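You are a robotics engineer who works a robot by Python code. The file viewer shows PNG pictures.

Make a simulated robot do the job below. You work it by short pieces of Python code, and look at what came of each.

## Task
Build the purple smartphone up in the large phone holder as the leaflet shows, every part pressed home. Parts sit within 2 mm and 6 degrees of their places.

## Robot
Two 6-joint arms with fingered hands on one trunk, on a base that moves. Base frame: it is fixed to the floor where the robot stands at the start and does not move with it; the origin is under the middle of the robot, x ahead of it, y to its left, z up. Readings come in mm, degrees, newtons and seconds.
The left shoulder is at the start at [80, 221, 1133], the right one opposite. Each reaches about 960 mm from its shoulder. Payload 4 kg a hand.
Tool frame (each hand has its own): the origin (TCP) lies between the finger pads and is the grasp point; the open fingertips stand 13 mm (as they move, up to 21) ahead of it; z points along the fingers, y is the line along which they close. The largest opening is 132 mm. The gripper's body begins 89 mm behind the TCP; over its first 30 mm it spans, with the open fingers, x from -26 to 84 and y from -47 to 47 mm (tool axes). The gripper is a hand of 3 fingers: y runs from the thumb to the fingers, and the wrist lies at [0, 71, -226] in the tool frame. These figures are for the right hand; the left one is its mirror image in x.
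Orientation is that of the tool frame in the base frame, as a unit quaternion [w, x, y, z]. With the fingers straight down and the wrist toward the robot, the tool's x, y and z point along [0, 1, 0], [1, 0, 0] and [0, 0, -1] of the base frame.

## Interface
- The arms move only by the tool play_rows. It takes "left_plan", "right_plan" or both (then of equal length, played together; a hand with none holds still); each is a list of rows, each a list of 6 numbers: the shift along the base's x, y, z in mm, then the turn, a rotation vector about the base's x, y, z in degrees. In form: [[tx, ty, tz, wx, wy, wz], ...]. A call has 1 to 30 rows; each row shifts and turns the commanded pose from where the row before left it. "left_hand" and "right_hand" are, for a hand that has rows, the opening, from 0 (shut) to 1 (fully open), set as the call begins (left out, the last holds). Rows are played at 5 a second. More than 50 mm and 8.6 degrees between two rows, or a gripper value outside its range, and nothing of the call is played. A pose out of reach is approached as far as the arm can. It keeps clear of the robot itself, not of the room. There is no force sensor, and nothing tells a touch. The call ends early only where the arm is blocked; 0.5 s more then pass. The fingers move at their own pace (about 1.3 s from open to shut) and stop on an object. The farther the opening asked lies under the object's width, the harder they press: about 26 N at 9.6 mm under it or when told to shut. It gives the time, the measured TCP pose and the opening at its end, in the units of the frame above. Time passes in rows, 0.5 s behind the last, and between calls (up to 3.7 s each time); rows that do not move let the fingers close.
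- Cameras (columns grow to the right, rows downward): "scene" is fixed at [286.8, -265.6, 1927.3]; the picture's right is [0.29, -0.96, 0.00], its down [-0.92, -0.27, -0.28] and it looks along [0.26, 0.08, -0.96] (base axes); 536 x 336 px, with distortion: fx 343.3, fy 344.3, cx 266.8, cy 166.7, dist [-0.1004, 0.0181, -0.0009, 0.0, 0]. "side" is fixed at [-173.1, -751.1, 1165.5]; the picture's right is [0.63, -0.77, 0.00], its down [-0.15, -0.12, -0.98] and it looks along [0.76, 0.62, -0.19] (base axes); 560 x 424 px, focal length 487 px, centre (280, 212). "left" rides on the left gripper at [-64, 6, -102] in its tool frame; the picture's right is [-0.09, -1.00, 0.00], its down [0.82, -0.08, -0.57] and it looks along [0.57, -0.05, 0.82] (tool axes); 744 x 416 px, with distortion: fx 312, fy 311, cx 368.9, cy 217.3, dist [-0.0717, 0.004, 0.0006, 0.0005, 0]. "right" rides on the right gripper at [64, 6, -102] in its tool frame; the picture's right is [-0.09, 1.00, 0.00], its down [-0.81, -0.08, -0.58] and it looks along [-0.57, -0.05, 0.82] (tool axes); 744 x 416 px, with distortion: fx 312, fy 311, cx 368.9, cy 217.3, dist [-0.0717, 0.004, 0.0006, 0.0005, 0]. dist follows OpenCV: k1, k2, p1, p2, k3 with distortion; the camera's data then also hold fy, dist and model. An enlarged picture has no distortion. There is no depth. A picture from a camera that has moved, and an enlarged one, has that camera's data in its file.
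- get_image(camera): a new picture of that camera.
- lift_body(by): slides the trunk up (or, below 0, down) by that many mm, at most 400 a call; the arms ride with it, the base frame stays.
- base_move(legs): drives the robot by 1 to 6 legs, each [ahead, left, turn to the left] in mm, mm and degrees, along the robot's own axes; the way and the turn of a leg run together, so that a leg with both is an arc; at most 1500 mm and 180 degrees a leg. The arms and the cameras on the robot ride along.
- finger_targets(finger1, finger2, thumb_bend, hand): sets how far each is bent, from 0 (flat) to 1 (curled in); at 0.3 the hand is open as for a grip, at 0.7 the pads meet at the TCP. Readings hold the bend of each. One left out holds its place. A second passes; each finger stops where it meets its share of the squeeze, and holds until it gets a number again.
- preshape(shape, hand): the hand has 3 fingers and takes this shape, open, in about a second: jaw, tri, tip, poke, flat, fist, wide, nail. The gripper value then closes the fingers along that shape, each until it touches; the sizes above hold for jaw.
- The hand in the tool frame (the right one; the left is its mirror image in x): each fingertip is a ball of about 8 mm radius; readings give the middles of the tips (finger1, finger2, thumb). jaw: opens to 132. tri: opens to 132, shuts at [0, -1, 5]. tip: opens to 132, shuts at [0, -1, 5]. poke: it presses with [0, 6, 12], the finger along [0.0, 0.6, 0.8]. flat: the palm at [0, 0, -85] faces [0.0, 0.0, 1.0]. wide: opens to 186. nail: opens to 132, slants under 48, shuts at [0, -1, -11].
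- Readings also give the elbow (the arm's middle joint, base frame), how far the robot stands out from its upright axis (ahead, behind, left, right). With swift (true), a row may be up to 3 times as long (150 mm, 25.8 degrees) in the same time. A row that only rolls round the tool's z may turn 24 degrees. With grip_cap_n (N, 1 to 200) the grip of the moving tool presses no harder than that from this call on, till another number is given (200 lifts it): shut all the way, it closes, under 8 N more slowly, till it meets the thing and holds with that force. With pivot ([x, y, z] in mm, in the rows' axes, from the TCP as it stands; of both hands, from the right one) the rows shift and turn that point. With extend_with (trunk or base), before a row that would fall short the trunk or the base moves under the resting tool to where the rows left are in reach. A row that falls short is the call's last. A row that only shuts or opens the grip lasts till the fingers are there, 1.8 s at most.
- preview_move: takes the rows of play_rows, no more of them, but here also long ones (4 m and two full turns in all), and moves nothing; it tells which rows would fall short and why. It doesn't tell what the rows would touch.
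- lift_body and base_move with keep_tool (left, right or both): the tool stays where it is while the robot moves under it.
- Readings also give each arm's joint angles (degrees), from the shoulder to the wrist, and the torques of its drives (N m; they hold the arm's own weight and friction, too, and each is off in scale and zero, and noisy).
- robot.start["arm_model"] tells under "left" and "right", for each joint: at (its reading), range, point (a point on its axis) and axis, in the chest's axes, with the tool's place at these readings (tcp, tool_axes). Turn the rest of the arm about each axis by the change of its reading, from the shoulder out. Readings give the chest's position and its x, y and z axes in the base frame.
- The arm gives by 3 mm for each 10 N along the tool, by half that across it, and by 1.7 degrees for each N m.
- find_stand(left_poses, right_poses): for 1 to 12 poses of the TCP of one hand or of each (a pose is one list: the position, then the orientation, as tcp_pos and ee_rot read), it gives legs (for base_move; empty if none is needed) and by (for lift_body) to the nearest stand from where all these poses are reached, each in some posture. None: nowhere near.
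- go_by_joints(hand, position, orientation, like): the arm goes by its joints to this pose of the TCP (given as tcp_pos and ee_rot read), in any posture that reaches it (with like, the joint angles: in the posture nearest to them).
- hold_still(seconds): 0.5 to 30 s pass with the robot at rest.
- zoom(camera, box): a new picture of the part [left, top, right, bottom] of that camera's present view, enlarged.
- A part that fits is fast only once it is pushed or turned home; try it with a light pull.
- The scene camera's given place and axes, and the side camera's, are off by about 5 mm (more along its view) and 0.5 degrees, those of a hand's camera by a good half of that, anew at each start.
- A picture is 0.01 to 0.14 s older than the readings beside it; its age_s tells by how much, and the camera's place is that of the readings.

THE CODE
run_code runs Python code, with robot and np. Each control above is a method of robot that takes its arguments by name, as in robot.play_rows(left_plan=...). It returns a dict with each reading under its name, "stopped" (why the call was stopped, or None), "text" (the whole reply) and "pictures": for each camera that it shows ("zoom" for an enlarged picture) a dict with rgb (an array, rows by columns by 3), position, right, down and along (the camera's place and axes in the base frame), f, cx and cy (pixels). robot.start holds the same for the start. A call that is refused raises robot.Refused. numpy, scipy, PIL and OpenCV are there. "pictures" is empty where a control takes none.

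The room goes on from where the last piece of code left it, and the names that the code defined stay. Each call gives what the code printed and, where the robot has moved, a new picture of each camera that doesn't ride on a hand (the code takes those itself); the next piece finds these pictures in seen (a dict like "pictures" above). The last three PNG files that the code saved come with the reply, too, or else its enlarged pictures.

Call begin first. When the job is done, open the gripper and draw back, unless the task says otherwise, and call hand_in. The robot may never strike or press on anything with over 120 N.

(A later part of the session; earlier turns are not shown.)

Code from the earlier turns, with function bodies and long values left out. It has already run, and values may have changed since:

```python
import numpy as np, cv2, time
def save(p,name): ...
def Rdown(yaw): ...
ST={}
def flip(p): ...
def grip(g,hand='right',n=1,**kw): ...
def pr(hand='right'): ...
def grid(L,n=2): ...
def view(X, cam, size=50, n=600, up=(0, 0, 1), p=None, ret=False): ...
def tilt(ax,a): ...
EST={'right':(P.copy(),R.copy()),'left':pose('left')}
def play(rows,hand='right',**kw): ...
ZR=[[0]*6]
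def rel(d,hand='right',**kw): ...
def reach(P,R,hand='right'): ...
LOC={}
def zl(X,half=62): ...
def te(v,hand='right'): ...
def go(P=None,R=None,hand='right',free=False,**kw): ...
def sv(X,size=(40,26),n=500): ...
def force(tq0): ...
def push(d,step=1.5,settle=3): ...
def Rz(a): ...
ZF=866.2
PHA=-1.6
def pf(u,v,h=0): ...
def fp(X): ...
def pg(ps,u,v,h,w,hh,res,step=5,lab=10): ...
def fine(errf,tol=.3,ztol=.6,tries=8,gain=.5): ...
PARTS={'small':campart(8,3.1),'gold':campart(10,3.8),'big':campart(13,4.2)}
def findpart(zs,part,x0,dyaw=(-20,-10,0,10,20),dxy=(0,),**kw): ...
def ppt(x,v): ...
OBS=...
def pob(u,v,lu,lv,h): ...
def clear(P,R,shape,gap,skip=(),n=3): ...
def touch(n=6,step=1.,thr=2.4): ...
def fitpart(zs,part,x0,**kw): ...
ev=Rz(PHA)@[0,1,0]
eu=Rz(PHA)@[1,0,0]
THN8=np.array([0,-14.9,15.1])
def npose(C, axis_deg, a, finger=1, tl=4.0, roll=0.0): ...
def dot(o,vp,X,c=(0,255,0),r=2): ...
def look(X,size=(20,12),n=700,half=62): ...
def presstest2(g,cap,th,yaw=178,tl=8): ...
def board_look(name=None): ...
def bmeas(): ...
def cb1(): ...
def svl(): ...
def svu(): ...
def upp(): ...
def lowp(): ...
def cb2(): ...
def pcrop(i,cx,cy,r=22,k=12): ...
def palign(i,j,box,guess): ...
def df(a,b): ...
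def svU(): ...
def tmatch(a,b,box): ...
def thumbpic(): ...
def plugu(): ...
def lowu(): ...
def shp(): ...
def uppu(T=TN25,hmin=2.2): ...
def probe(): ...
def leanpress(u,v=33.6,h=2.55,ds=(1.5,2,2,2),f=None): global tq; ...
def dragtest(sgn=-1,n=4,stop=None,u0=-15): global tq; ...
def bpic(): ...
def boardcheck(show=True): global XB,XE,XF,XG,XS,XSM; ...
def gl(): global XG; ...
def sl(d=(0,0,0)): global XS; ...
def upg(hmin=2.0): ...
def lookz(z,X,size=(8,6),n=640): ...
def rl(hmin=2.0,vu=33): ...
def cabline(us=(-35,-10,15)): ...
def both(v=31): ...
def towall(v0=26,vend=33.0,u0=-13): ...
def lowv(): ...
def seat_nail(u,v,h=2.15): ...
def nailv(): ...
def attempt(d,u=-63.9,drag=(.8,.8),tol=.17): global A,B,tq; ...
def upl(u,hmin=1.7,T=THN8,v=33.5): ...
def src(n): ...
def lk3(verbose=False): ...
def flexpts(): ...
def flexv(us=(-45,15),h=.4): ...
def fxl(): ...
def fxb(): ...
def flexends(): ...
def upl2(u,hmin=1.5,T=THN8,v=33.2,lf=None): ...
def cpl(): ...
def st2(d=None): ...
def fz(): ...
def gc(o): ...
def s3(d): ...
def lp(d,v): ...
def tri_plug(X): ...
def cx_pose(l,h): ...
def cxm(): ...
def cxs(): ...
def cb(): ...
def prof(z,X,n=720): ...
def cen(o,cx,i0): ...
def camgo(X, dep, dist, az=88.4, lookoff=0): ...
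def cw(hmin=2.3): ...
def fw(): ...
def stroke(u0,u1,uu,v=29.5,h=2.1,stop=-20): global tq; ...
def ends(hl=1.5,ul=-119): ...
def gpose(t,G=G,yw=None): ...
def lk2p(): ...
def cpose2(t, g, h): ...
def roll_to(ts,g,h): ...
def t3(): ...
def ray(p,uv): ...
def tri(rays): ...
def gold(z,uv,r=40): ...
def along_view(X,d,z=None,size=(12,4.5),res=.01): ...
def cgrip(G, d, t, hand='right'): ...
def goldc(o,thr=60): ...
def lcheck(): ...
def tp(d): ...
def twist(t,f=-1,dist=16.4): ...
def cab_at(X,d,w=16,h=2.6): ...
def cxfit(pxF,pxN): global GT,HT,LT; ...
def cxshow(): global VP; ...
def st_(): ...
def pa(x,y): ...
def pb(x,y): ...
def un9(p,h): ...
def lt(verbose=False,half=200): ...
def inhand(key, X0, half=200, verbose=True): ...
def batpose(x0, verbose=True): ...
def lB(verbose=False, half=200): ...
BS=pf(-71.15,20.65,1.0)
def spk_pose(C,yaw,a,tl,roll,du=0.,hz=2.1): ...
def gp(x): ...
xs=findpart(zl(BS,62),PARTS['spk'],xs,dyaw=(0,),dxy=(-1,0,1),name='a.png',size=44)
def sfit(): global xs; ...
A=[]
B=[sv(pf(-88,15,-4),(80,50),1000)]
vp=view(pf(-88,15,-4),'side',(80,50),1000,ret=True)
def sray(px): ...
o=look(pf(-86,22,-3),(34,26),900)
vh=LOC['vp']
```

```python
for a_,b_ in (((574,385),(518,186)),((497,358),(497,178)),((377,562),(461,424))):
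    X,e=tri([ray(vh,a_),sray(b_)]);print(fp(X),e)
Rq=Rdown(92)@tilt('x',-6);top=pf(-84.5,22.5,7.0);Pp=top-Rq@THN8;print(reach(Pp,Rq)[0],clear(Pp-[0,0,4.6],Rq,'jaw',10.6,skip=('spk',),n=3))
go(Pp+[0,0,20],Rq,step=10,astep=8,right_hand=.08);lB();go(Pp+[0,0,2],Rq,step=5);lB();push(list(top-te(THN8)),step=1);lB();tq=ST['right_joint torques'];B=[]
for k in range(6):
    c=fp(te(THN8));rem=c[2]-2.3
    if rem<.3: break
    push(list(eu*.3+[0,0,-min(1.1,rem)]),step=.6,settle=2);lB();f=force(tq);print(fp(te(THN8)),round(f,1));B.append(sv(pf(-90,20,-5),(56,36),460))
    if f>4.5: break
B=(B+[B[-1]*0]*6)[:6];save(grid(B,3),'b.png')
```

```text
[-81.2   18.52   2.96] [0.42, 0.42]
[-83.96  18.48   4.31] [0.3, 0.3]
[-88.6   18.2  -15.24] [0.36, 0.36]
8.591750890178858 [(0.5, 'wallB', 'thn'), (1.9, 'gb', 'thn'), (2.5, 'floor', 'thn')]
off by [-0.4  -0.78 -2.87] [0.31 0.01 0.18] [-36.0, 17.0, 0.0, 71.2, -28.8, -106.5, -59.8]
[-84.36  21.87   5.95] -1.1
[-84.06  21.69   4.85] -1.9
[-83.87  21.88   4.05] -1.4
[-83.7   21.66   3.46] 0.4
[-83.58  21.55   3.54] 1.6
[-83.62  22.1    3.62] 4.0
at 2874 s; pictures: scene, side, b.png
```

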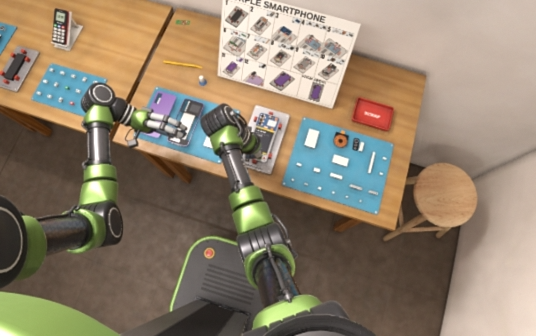

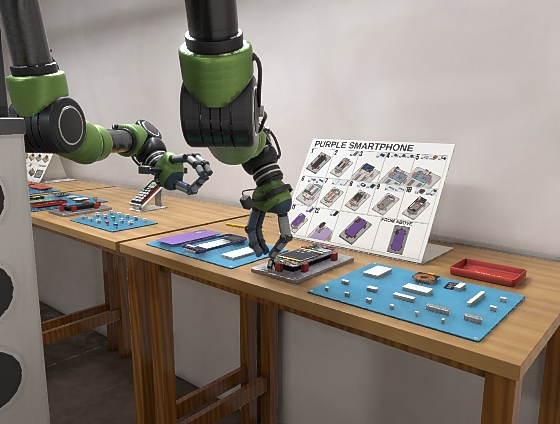

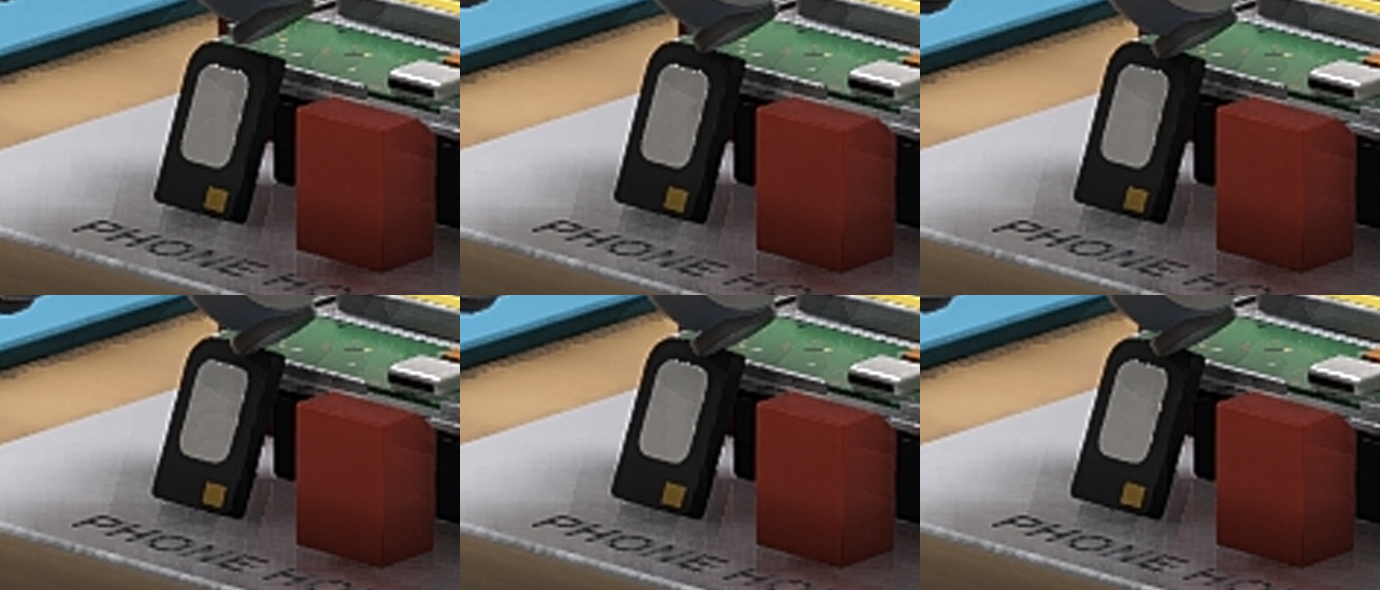

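```python
push(list(-eu*.8+[0,0,3.2]),step=.5,settle=2);push([0,0,4],step=1.3);lB();print(fp(te(THN8)));B=[sv(pf(-88,25,-5),(56,36),460)]
top=pf(-87,14.8,1.9);print(clear(top-Rq@THN8,Rq,'jaw',10.6,skip=('spk',),n=3))
go(top-Rq@THN8+[0,0,5],Rq,step=3);lB();tq=ST['right_joint torques'];push(list((top-te(THN8))*[.8,.8,.6]),step=1);lB();push(list((top-te(THN8))*[.7,.7,1]),step=1);lB();print(fp(te(THN8)),force(tq));B.append(sv(pf(-88,25,-5),(56,36),460))
save(grid(B),'b.png');save(look(pf(-86,22,0),(34,26),700),'a.png')
```

```text
locate failed 0
[-84.43  22.16  10.77]
[(2.1, 'wallB', 'thn'), (2.3, 'floor', 'thn'), (3.5, 'gb', 'thn')]
off by [-0.59 -0.26 -5.27] [-0.27  0.    0.07] [-35.6, 16.2, 0.0, 71.5, -29.3, -106.0, -60.0]
[-87.77  15.     1.4 ] 1.0910828699951445
at 2881 s; pictures: scene, side, b.png, a.png
```

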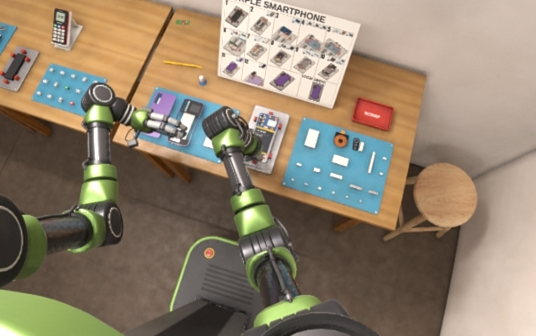

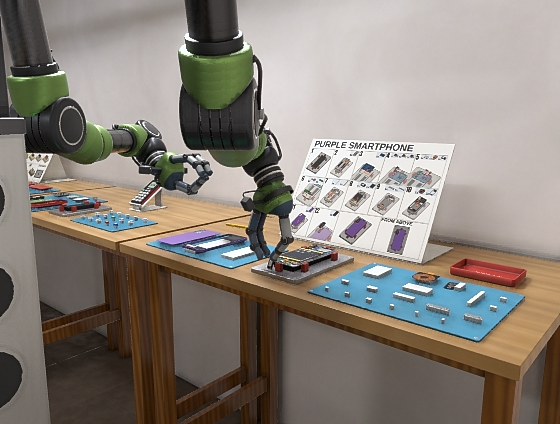

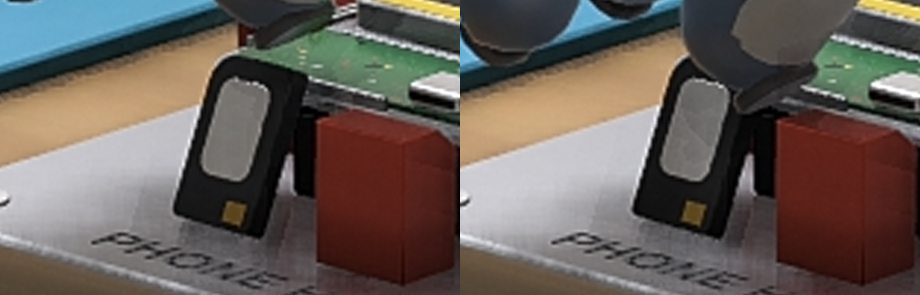

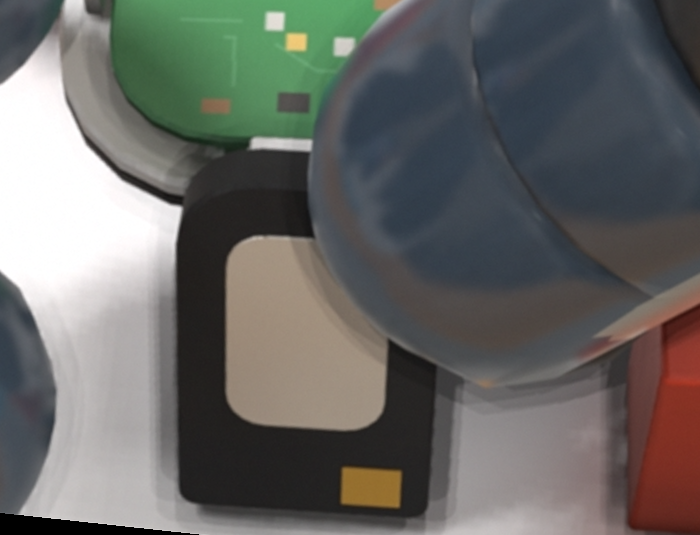

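```python
push(list(eu*.9+[0,0,.5]),step=1,settle=1);push(list(ev*2),step=1,settle=1);lB();print(fp(te(THN8)));B=[];tq=ST['right_joint torques']
for dv,dh in ((2.5,1.2),(2.5,1.0),(2.5,.7)):
    push(list(ev*dv+[0,0,dh]),step=.9,settle=2);lB();print(fp(te(THN8)),round(force(tq),1));B.append(sv(pf(-88,28,-5),(56,36),460))
save(grid(B,3),'b.png');save(look(pf(-86,28,-3),(44,34),700),'a.png')
```

```text
[-86.88  16.77   1.19]
[-87.3   19.04   3.19] 0.2
[-86.74  21.18   3.59] 1.9
[-87.66  23.86   4.19] -0.3
at 2887 s; pictures: scene, side, b.png, a.png
```

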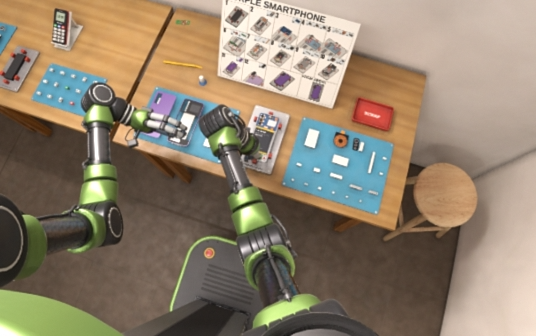

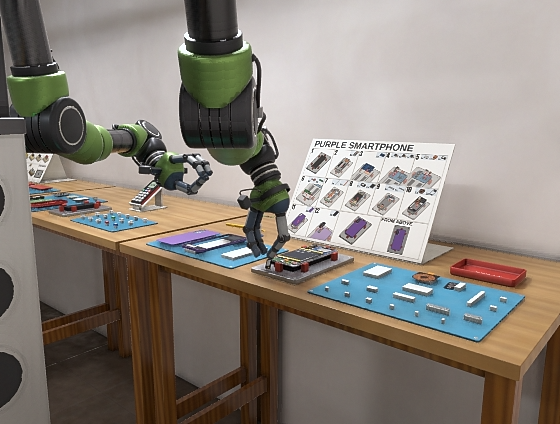

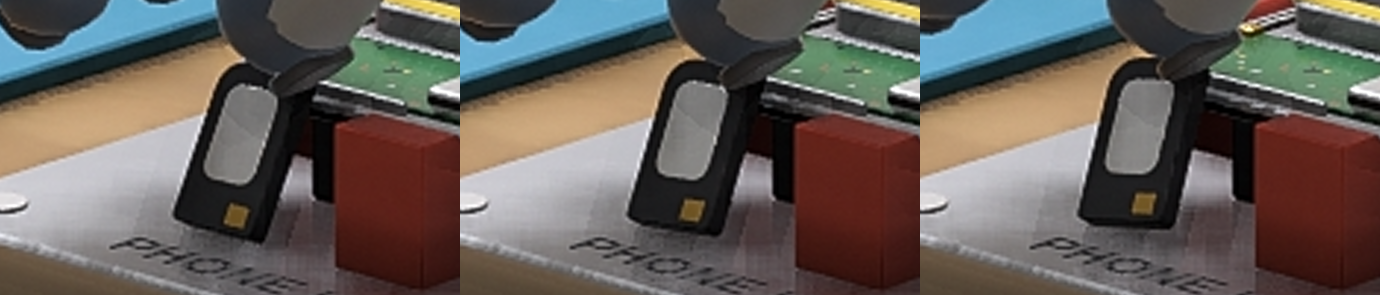

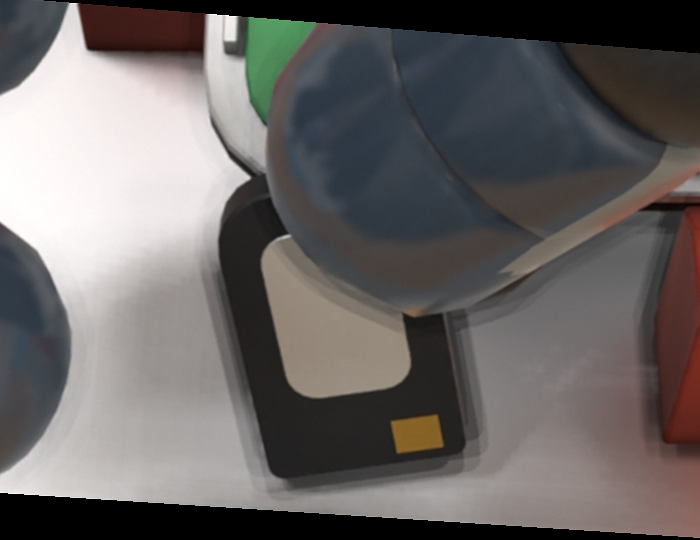

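```python
B=[]
for du,dv,dh in ((1.2,2.3,.3),(.8,2.3,0),(.8,2.3,-.2)):
    push(list(eu*du+ev*dv+[0,0,dh]),step=.8,settle=2);lB();print(fp(te(THN8)),round(force(tq),1));B.append(sv(pf(-86,34,-5),(56,36),460))
save(grid(B,3),'b.png');save(look(pf(-86,36,-8),(56,42),700),'a.png')
```

```text
[-85.7   27.     4.87] -0.2
[-85.06  28.82   4.64] 1.2
[-84.51  30.78   4.46] -0.9
at 2891 s; pictures: scene, side, b.png, a.png
```

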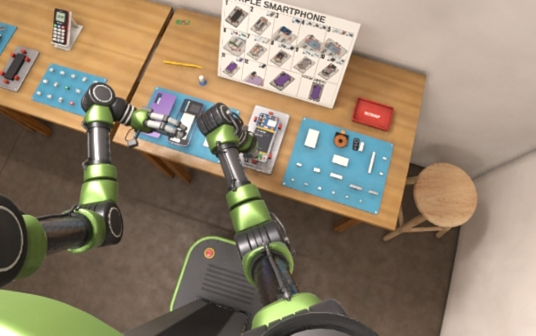

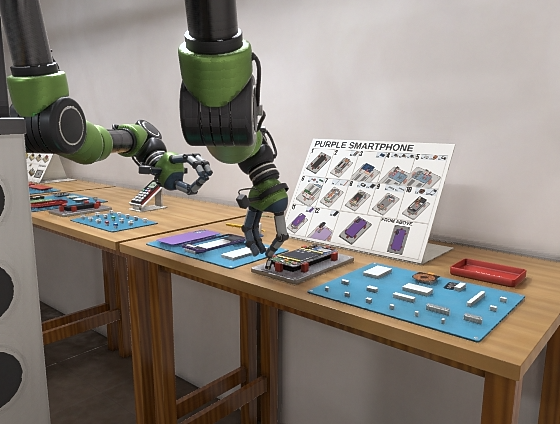

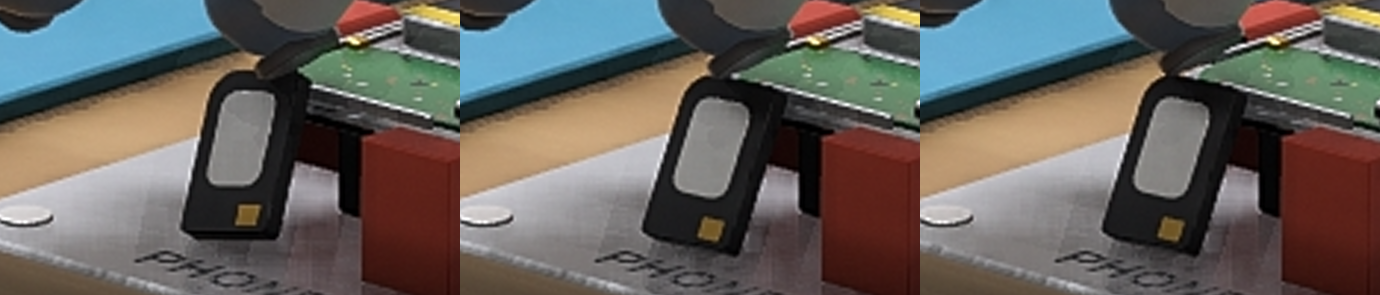

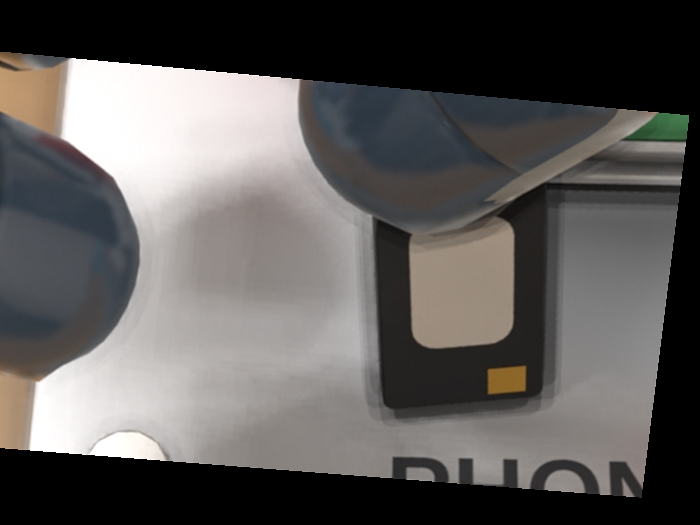

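```python
push([0,0,4],step=2,settle=0);top=pf(-86.6,14.8,1.3);go(top-Rq@THN8+[0,0,7],Rq,step=4);lB();push(list((top-te(THN8))*[.8,.8,.6]),step=1.2);lB();push(list((top-te(THN8))*[.7,.7,1]),step=1);lB();print(fp(te(THN8)));tq=ST['right_joint torques'];B=[]
for u,v,h in ((-86.5,17,1.3),(-86.5,19.3,2.0),(-86.5,21.7,2.6),(-86.5,24.2,3.0),(-86.2,26.8,3.1),(-85.5,29.3,2.9),(-84.8,31.8,2.6),(-84.3,34.3,2.2)):
    e=pf(u,v,h)-te(THN8);push(list(e),step=.9,settle=2);lB();f=force(tq);print(fp(te(THN8)),round(f,1))
    if v>21: B.append(sv(pf(-86,34,-5),(56,36),460))
    if f>3.2: break
B=(B+[B[-1]*0]*6)[:6];save(grid(B,3),'b.png');save(look(pf(-84,36,-8),(56,42),700),'a.png')
```

```text
[-85.95  14.85   1.65]
[-86.09  16.55   1.95] 1.0
[-87.15  19.56   0.22] -0.8
[-86.25  21.74   2.93] -2.8
[-86.95  23.98   2.83] -3.2
[-86.41  27.63   2.73] -3.0
[-85.29  28.9    3.44] -2.4
[-85.38  31.9    3.03] -2.8
[-83.58  33.96   1.6 ] -4.0
at 2906 s; pictures: scene, side, b.png, a.png
```

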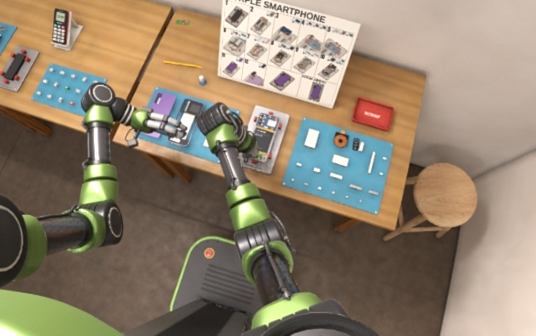

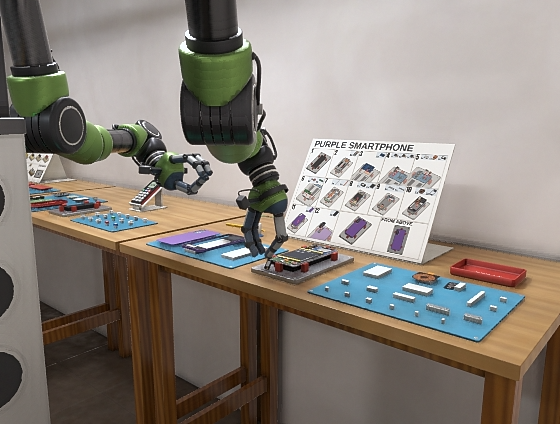

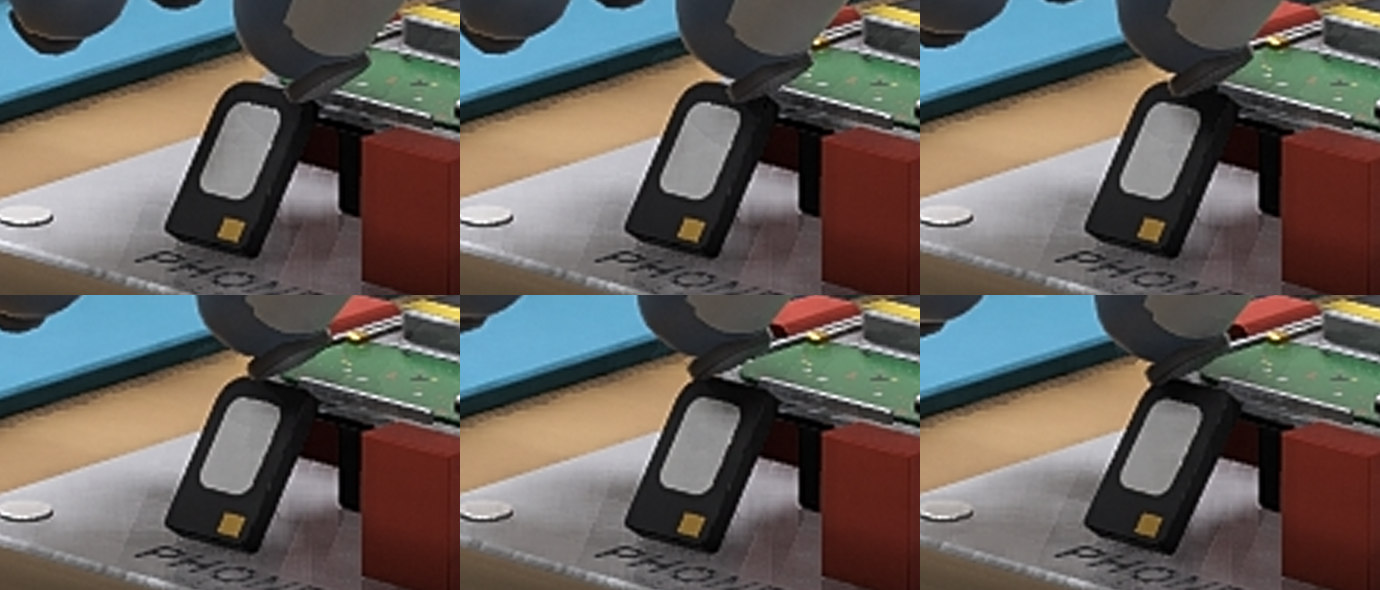

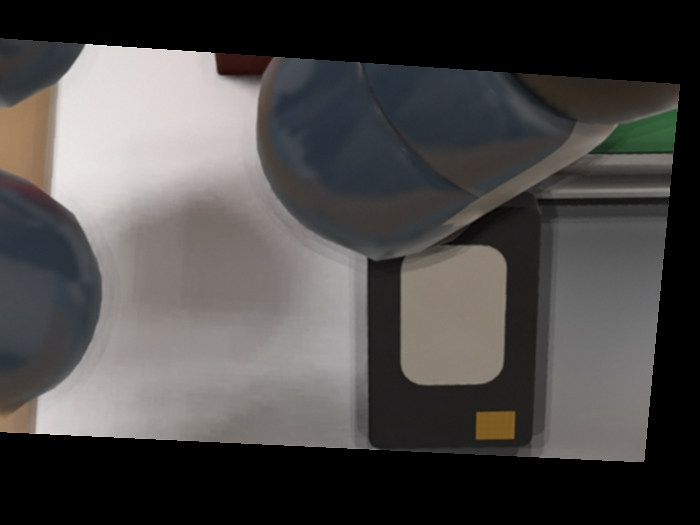

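```python
push([0,0,7],step=2,settle=0);top=pf(-87.2,14.8,.5);go(top-Rq@THN8+[0,0,12],Rq,step=4);lB()
vp=view(pf(-88,20,-5),'side',(44,30),800,ret=True);o=vp['rgb'].copy();dot(o,vp,[pf(-84.5,17.8,2.3+1.2),pf(-82.2,17.8,.5+1.2)],(255,0,0));o2=look(pf(-88,22,-5),(44,30),800);dot(o2,LOC['vp'],[pf(-84.5,17.8,2.3),pf(-82.2,17.8,.5)],(255,0,0));save(np.hstack([o[:545],o2[:545]]),'a.png')
```

```text
at 2909 s; pictures: scene, side, a.png
```

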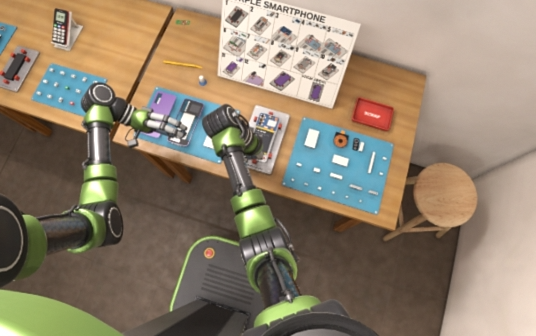

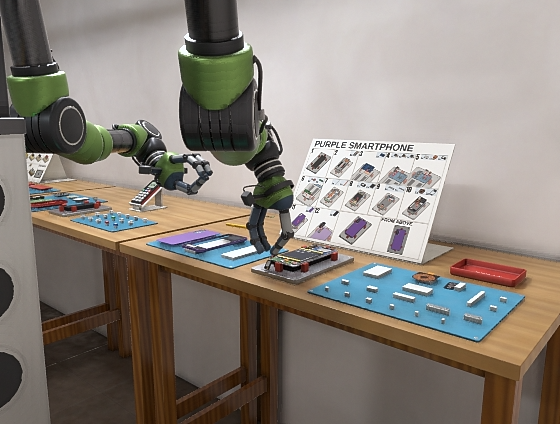

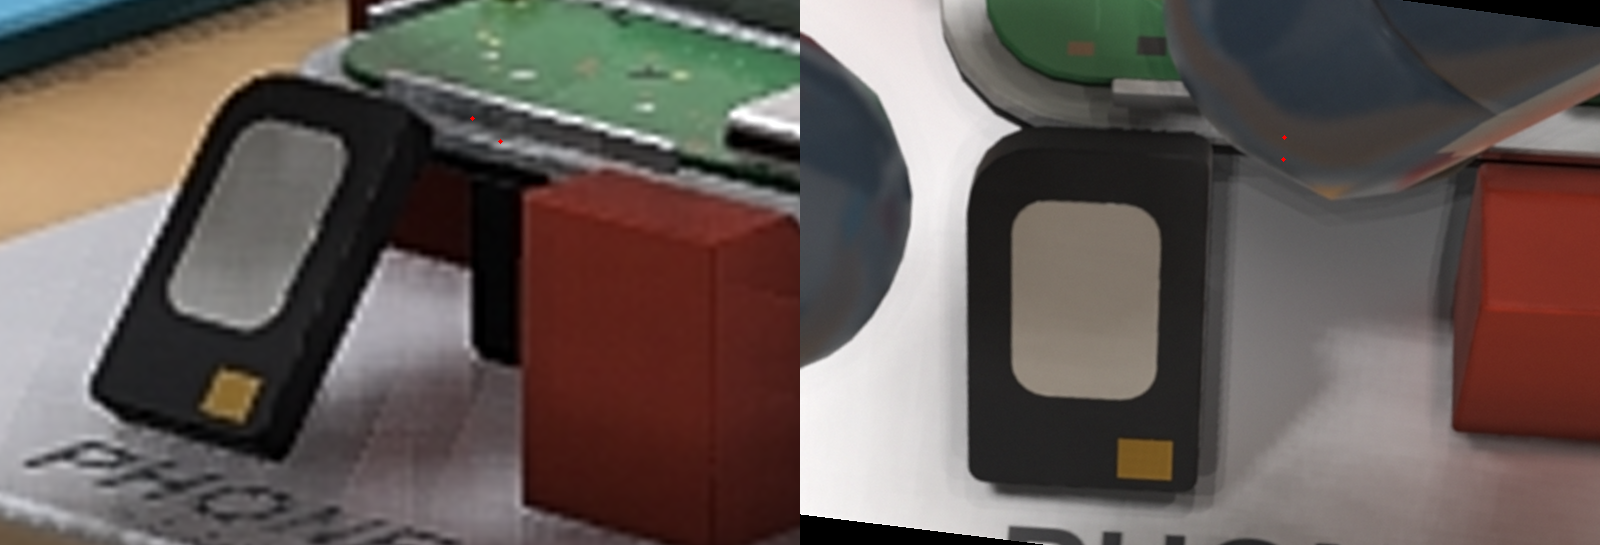

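```python
top=pf(-87.4,18.2,-.2);go(top-Rq@THN8+[0,0,4],Rq,step=3);lB()
fine(lambda:(lB() and top-te(THN8)),tol=.4,ztol=.4,gain=.8,tries=5);tq=ST['right_joint torques']
rows=[list(ev*1+[0,0,dh])+[0,0,0] for dh in (0,0,0,.3,.3,.3,.25,.2,.1,0,0)];play(rows+ZR*2);lB();print(fp(te(THN8)),force(tq));B=[sv(pf(-86,34,-5),(56,36),600)]
save(grid(B,1),'b.png');save(look(pf(-84,36,-8),(56,42),700),'a.png')
```

```text
e [ 0.68  0.09 -4.4 ];  e [ 0.45 -0.48 -0.99];  e [-0.11  0.13 -0.51];  e [-0.19  0.53 -0.21];  e [-0.24 -0.05  0.08]; ok
[-87.89  29.76   1.22] -1.545667213822148
at 2917 s; pictures: scene, side, b.png, a.png
```

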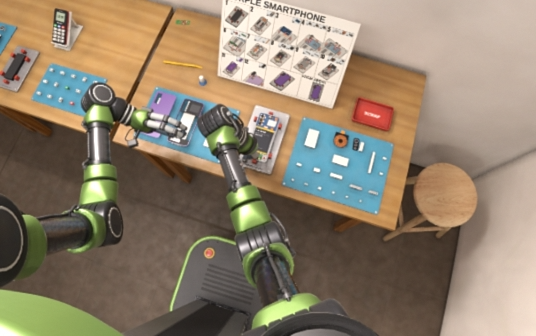

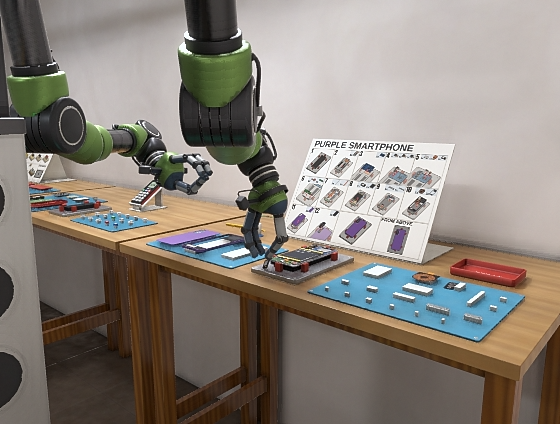

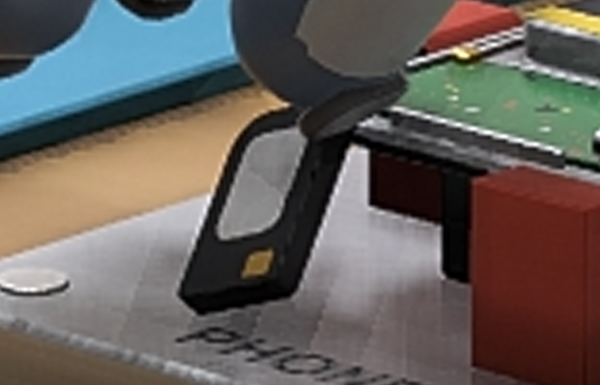

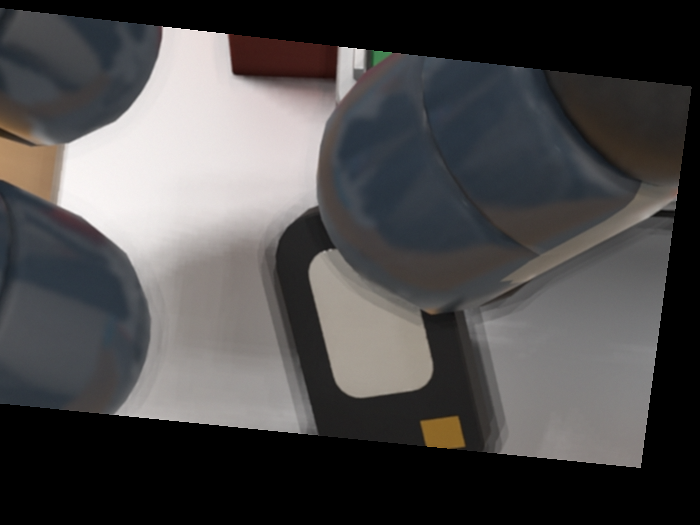

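```python
rows=[list(ev*1+eu*du+[0,0,dh])+[0,0,0] for du,dh in ((.2,0),(.2,-.1),(.3,-.2),(.3,-.2),(.3,-.3),(.3,-.3))];play(rows+ZR*2);lB();print(fp(te(THN8)),force(tq));B=[sv(pf(-86,38,-5),(66,40),700)]
save(grid(B,1),'b.png');save(look(pf(-84,40,-10),(56,42),700),'a.png')
```

```text
[-86.28  35.12  -0.23] -2.7927551462970763
at 2919 s; pictures: scene, side, b.png, a.png
```

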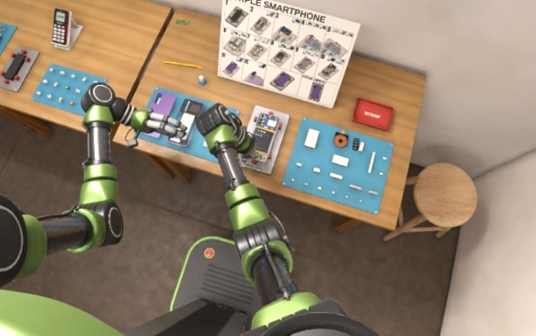

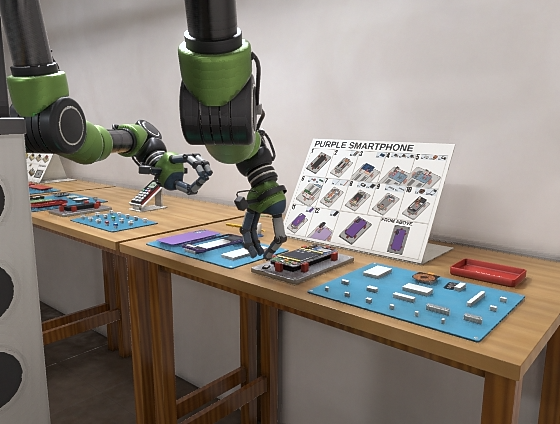

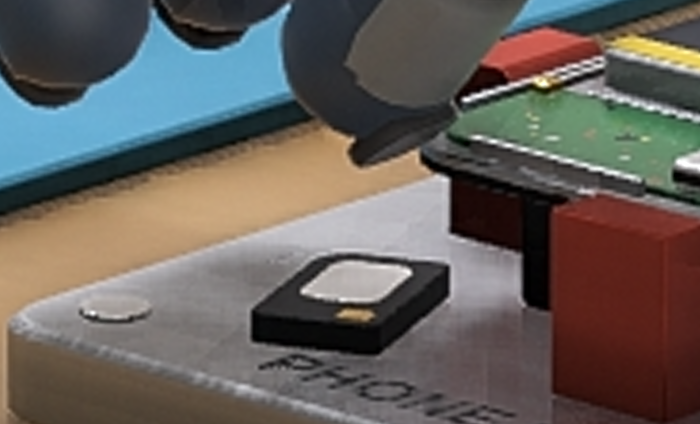

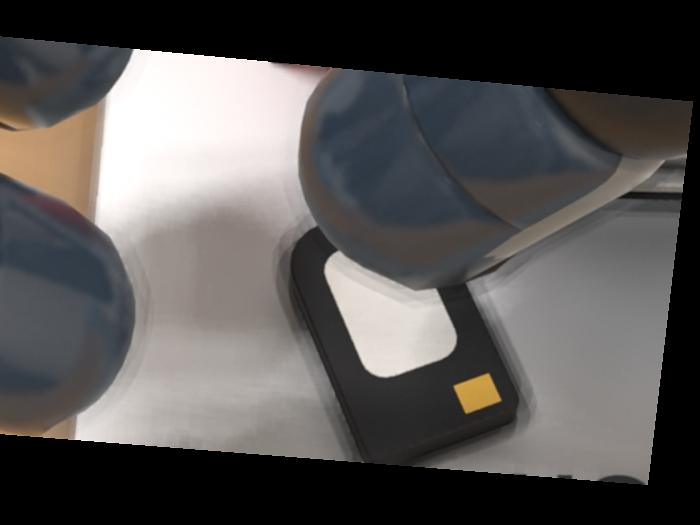

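```python
push([0,0,10],step=3,settle=0);go(pf(-85,25,20),Rdown(95),step=8,right_hand=.45);lB(True)
z1=zl(pf(-90,33,-12),62);xs=findpart(z1,PARTS['spk'],np.r_[pf(-90,34,-14.8),-66],dyaw=(-6,0,6),dxy=(-3,-1.5,0,1.5,3),name='',size=44)
go(pf(-85,25,20),Rdown(165),step=8,astep=8);lB(True);z2=zl(xs[:3],62)
xs=fitpart([z2,z1],PARTS['spk'],xs,prior=(3,3,3,5,.01,.01),mask=False,name='a.png',size=44,rngs=(1.5,.8,.4));print(fp(xs[:3]),xs[3]-PHA)
OBS['chasis_corner']=pob(0,0,146,74,0);OBS['floor_n']=pob(-77.5,0,9,58,0);OBS['floor_c']=pob(-75,0,9,68,0);flo=OBS.pop('floor')
def spk2(C,yaw,axis,a,f,tl,roll,d=0.,hz=1.9): return npose(np.array(C)+Rz(yaw+axis-90)@[d,0,0]+[0,0,hz],yaw+axis,a,f,tl,roll)
for axis,w,aa in ((90,20.9,(9,12)),(180,12.6,(15,20))):
  for f in (-1,1):
    for a in aa:
      for d in ((0,) if axis==90 else (-4,0)):
        P,R=spk2(xs[:3],xs[3],axis,a,f,4.5 if axis==90 else 6,4,d);P2,R2=spk2(BS+[0,0,1.5],PHA,axis,a,f,4.5,4,d);gp_=w-9
        print(axis,f,a,d,'pick',round(reach(P,R)[0]),clear(P,R,'nail',gp_+6,skip=('spk','plate'),n=2),'seat',round(reach(P2,R2)[0]),clear(P2,R2,'nail',gp_+4,skip=('spk',),n=1))
```

```text
loc n 38 [-0.34  0.15 -0.37  0.06  0.05 -0.02] res 0.023
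fit [585.75 -97.06 851.4  -69.36  -0.     0.  ] (96, 140, 0.053)
loc n 34 [ 0.32 -0.19 -0.55  0.01  0.02 -0.05] res 0.01
fit [586.58 -96.86 849.44 -69.    -0.     0.  ] (88, 140, 0.083)
[-87.27  36.22 -16.76] -67.39670728408403
90 -1 9 0 pick 4 [(-8.3, 'cl3', 'f2'), (-4.4, 'chasis_corner', 'f2')] seat 11 [(0.5, 'cx_l', 'f2n')]
90 -1 12 0 pick 4 [(-7.2, 'cl3', 'f2'), (-3.4, 'chasis_corner', 'f2')] seat 12 [(0.6, 'usb', 'thn')]
90 1 9 0 pick 5 [(-14.2, 'chasis_corner', 'f2'), (-12.4, 'gb', 'f2')] seat 7 [(-0.1, 'bat', 'f2n')]
90 1 12 0 pick 5 [(-14.1, 'bat', 'f2'), (-14.1, 'chasis_corner', 'f2')] seat 6 [(-0.1, 'bat', 'f2n')]
180 -1 15 -4 pick 26 [(-6.3, 'wallB', 'th'), (-6.2, 'floor_n', 'th')] seat 19 [(0.4, 'bat', 'thn')]
180 -1 15 0 pick 26 [(-8.6, 'wallB', 'th'), (-8.1, 'floor_n', 'th')] seat 20 [(0.4, 'bat', 'thn')]
180 -1 20 -4 pick 29 [(-7.5, 'floor_n', 'th'), (-7.3, 'wallB', 'th')] seat 11 [(0.3, 'bat', 'thn')]
180 -1 20 0 pick 29 [(-9.4, 'floor_n', 'th'), (-8.8, 'gb', 'th')] seat 12 [(0.3, 'bat', 'thn')]
180 1 15 -4 pick 14 [(-6.7, 'floor_n', 'th'), (-5.5, 'wallB', 'th')] seat 55 [(0.4, 'bat', 'thn')]
180 1 15 0 pick 14 [(-10.2, 'floor_n', 'th'), (-9.2, 'wallB', 'th')] seat 55 [(0.4, 'bat', 'thn')]
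180 1 20 -4 pick 12 [(-5.5, 'floor_n', 'th'), (-4.1, 'wallB', 'th')] seat 52 [(0.3, 'bat', 'thn')]
180 1 20 0 pick 13 [(-9.2, 'floor_n', 'th'), (-7.8, 'wallB', 'th')] seat 51 [(0.3, 'bat', 'thn')]
at 2924 s; pictures: scene, side, a.png
```

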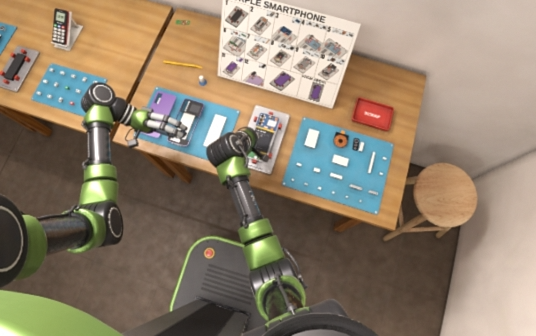

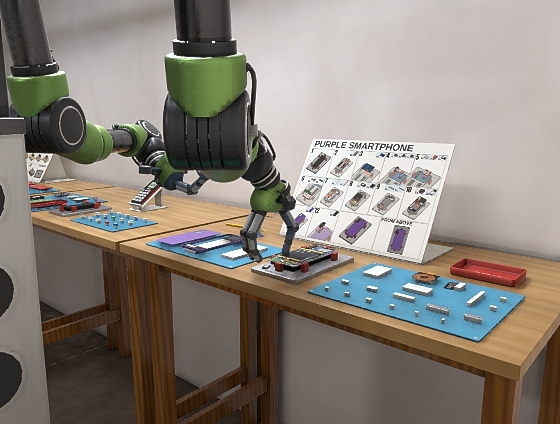

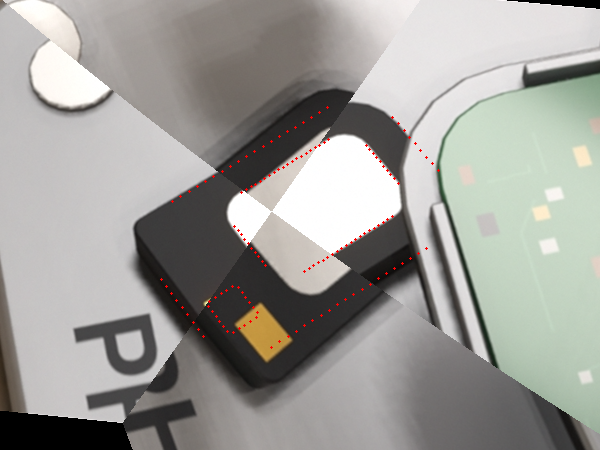

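```python
rs=[];A=[]
for z_ in (z1,z2):
    best=None
    x=findpart(z_,PARTS['spk'],np.r_[pf(-87.5,36,-17),-69],dyaw=(0,),dxy=(-4.5,-3,-1.5,0,1.5,3,4.5),name='',size=44,mask=False);A.append(LOC['fitimg']);X=ppt(x,[0,1.5,3.05]);c=np.array(z_['position']);rs.append((c,(X-c)/np.linalg.norm(X-c)))
X,e=tri(rs);print(fp(X),e);save(grid(A),'a.png')
```

```text
fit [586.67 -96.83 849.2  -69.04  -0.     0.  ] (65, 140, 0.108)
fit [586.41 -96.66 849.2  -69.11   0.     0.  ] (79, 140, 0.068)
[-86.09  36.73 -13.4 ] [0.05, 0.05]
at 2924 s; pictures: a.png
```

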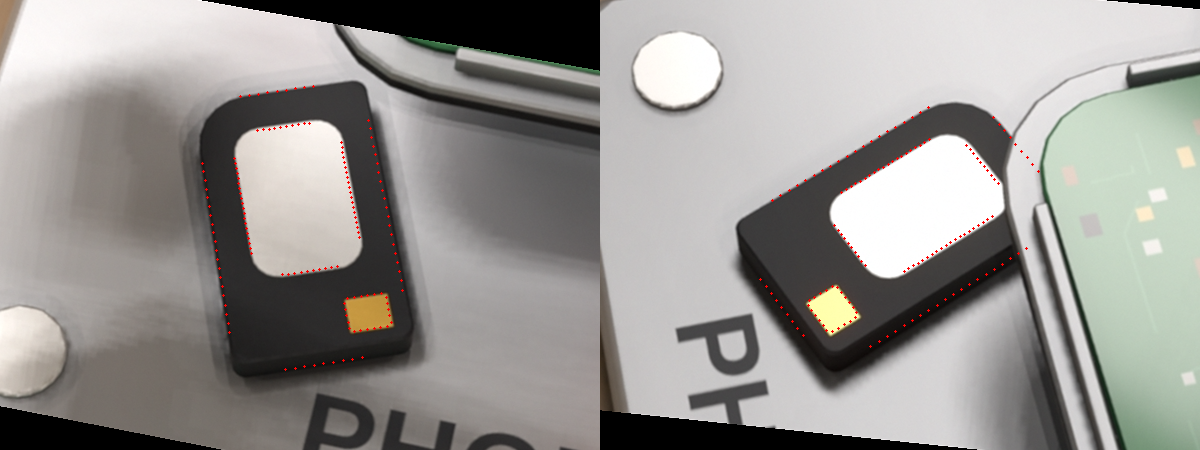

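```python
HP=-16.4;xs=np.r_[pf(-87.5,36.1,HP),-69.1,0,0];OBS['plate']=pob(0,0,220,125,HP)
for u,v in ((-87.5,36),(-92,36),(-96,33),(-98,36),(-87,44),(-87,50),(-92,44),(-92,50),(-96,46),(-96,40)):
    out=[]
    for axis,w,a in ((90,20.9,10),(180,12.6,18)):
      for f in (-1,1):
        for d in ((0,) if axis==90 else (-4,)):
            P,R=spk2(pf(u,v,HP),xs[3],axis,a,f,4.5,4,d);c=clear(P,R,'nail',w-9+6,skip=('spk','plate'),n=1)[0];out.append((axis,f,c[0],c[1],round(reach(P,R)[0])))
    print(u,v,out)
```

```text
-87.5 36 [(90, -1, -8.1, 'cl3', 4), (90, 1, -13.8, 'chasis_corner', 5), (180, -1, -7.2, 'wallB', 28), (180, 1, -5.8, 'floor_n', 13)]
-92 36 [(90, -1, -6.1, 'cl3', 3), (90, 1, -14.8, 'gb', 4), (180, -1, -3.8, 'wallB', 27), (180, 1, -3.8, 'cl6', 13)]
-96 33 [(90, -1, -7.1, 'cl3', 2), (90, 1, -14.1, 'gb', 2), (180, -1, -4.4, 'cl6', 27), (180, 1, -5.5, 'cl6', 12)]
-98 36 [(90, -1, -3.8, 'cl3', 2), (90, 1, -14.1, 'gb', 2), (180, -1, -2.1, 'cl6', 27), (180, 1, -2.7, 'cl6', 12)]
-87 44 [(90, -1, -2.8, 'cl3', 6), (90, 1, -13.8, 'chasis_corner', 6), (180, -1, -7.4, 'floor_n', 27), (180, 1, -6.3, 'floor_n', 13)]
-87 50 [(90, -1, 2.3, 'cl3', 6), (90, 1, -11.0, 'cl3', 8), (180, -1, -6.0, 'gb', 27), (180, 1, -5.4, 'floor_n', 14)]
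-92 44 [(90, -1, -0.2, 'cl3', 4), (90, 1, -13.1, 'chasis_corner', 5), (180, -1, -3.8, 'wallB', 27), (180, 1, -1.3, 'floor_n', 13)]
-92 50 [(90, -1, 5.0, 'cl3', 6), (90, 1, -12.1, 'cl3', 6), (180, -1, -3.8, 'wallB', 27), (180, 1, -1.0, 'floor_n', 13)]
-96 46 [(90, -1, 3.5, 'cl3', 4), (90, 1, -10.9, 'chasis_corner', 4), (180, -1, -0.7, 'wallB', 26), (180, 1, 2.4, 'cl6', 12)]
-96 40 [(90, -1, -1.5, 'cl3', 3), (90, 1, -14.1, 'gb', 3), (180, -1, -0.7, 'wallB', 27), (180, 1, -1.4, 'cl6', 12)]
at 2924 s; pictures: none, as the robot has not moved
```

```python
def thp(u,v,h,yaw,tl=6): R=Rdown(yaw)@tilt('x',-tl);return pf(u,v,h)-R@THN8,R
P,R=thp(-91.5,34.5,HP+3,68);print(reach(P,R)[0],clear(P,R,'jaw',10.6,skip=('spk','plate')));P2,R2=thp(-92,46,HP+3,88);print(reach(P2,R2)[0],clear(P2,R2,'jaw',10.6,skip=('spk','plate')))
go(P+[0,0,30],R,step=10,astep=8,right_hand=.08);lB();go(P+[0,0,10],R,step=5);lB();go(P+[0,0,2],R,step=3);lB();push(list(P-EST['right'][0]+[0,0,.8]),step=1);lB();print(fp(te(THN8)))
touch(n=4,step=.6,thr=1.3);lB();print(fp(te(THN8)));B=[sv(pf(-90,40,-10),(56,34),600)]
c=fp(te(THN8));P2,R2=thp(c[0]-.3,c[1]+6,c[2]-.5,78);go(P2,R2,step=1,astep=1.7);lB();print(fp(te(THN8)));B.append(sv(pf(-90,40,-10),(56,34),600))
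save(grid(B),'b.png');save(look(pf(-90,40,-13),(56,42),700),'a.png')
```

```text
4.487539268377688 [(2.1, 'floor_n', 'th'), (3.3, 'floor_c', 'th'), (3.4, 'gb', 'th')]
10.360283523535202 [(5.8, 'gb', 'th'), (6.3, 'floor_c', 'th'), (7.1, 'floor_n', 'th')]
Traceback (most recent call last):
  File "code515", line 3, in <module>
    go(P+[0,0,30],R,step=10,astep=8,right_hand=.08);lB();go(P+[0,0,10],R,step=5);lB();go(P+[0,0,2],R,step=3);lB();push(list(P-EST['right'][0]+[0,0,.8]),step=1);lB();print(fp(te(THN8)))
    ~~^^^^^^^^^^^^^^^^^^^^^^^^^^^^^^^^^^^^^^^^^^^^^
  File "code57", line 4, in go
    r=_go(P,R,hand,**kw)
  File "code39", line 13, in go
    if m<.7: raise Exception('out of reach %s %s %s'%(t,m,q.round(0)))
             ^^^^^^^^^^^^^^^^^^^^^^^^^^^^^^^^^^^^^^^^^^^^^^^^^^^^^^^^^
Exception: out of reach 1 -3.579699724927609 [ -36.   21.    0.   67.  -19. -115.  -37.]
at 2924 s; pictures: none, as the robot has not moved
```

```python
Pa,Ra=thp(-93,36,HP+3+30,90);go(Pa,Ra,step=10,astep=8,right_hand=.08);lB()
P,R=thp(-92,34.8,HP+3,72);print(reach(P+[0,0,10],R)[0],clear(P+[0,0,5],R,'jaw',10.6,skip=('spk','plate')))
go(P+[0,0,16],R,step=5,astep=6);lB();go(P+[0,0,8],R,step=4);lB();go(P+[0,0,2],R,step=3);lB();push(list(P-EST['right'][0]+[0,0,.8]),step=1);lB();print(fp(te(THN8)))
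touch(n=4,step=.6,thr=1.3);lB();print(fp(te(THN8)));B=[sv(pf(-90,40,-10),(56,34),600)]
c=fp(te(THN8));P2,R2=thp(c[0]-.3,c[1]+6,c[2]-.5,81);go(P2,R2,step=1,astep=1.5);lB();print(fp(te(THN8)));B.append(sv(pf(-90,40,-10),(56,34),600))
save(grid(B),'b.png');save(look(pf(-90,40,-13),(56,42),700),'a.png')
```

```text
3.5657668218220238 [(3.2, 'floor_n', 'th'), (4.0, 'gb', 'th'), (4.1, 'floor_c', 'th')]
[-91.83  35.   -12.14]
[(870.0, 870.6, -0.8), (869.4, 869.5, 0.6), (868.8, 869.8, 0.0), (868.2, 868.9, 1.5)]
[-92.43  34.35 -13.68]
[-92.28  39.66 -13.62]
at 2938 s; pictures: scene, side, b.png, a.png
```

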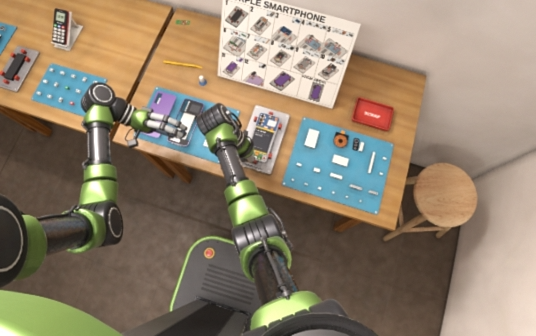

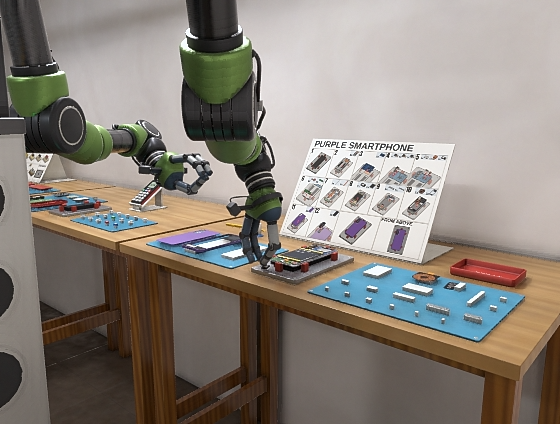

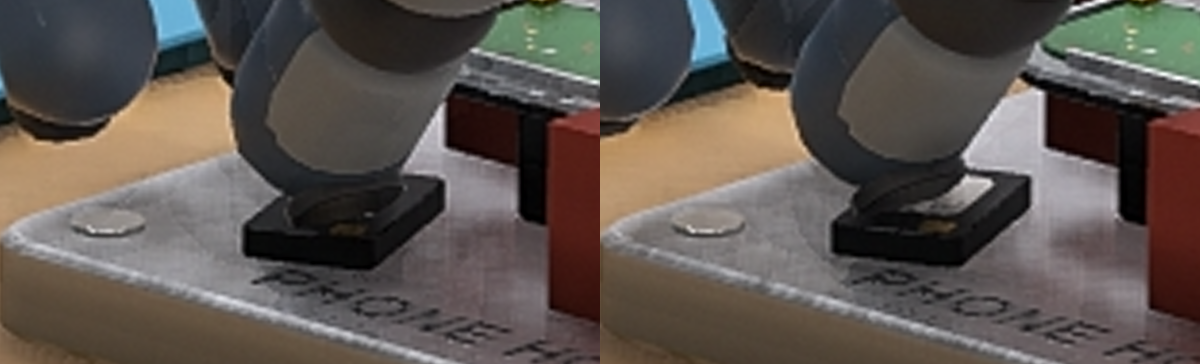

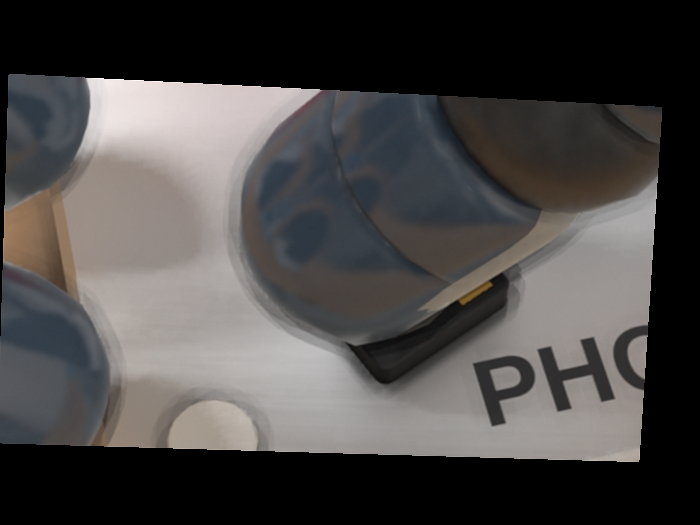

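```python
push([0,0,3],step=.6,settle=0);push([0,0,24],step=4,settle=0)
P,R=thp(-74.5,46.3,HP+1.0,178.4);print(reach(P,R)[0],clear(P,R,'jaw',10.6,skip=('spk','plate')),clear(P+[0,0,8],R,'jaw',10.6,skip=('spk','plate')))
go(P+[0,0,28],R,step=8,astep=8);lB(True)
xs=findpart(zl(xs[:3],62),PARTS['spk'],xs,dyaw=(-5,0,5),dxy=(-1.5,0,1.5),name='a.png',size=56);print(fp(xs[:3]),xs[3]-PHA)
```

```text
36.312197100278524 [(-2.4, 'cl3', 'th'), (0.6, 'chasis_corner', 'th'), (1.3, 'wallL', 'th')] [(1.4, 'chasis_corner', 'th'), (1.7, 'wallL', 'th'), (2.5, 'cl3', 'th')]
loc n 38 [ 0.94  0.42 -1.39  0.04  0.   -0.07] res 0.007
fit [586.62 -94.95 849.8  -68.81   0.     0.  ] (86, 140, 0.069)
[-87.28  38.13 -16.4 ] -67.20580431233485
at 2944 s; pictures: scene, side, a.png
```

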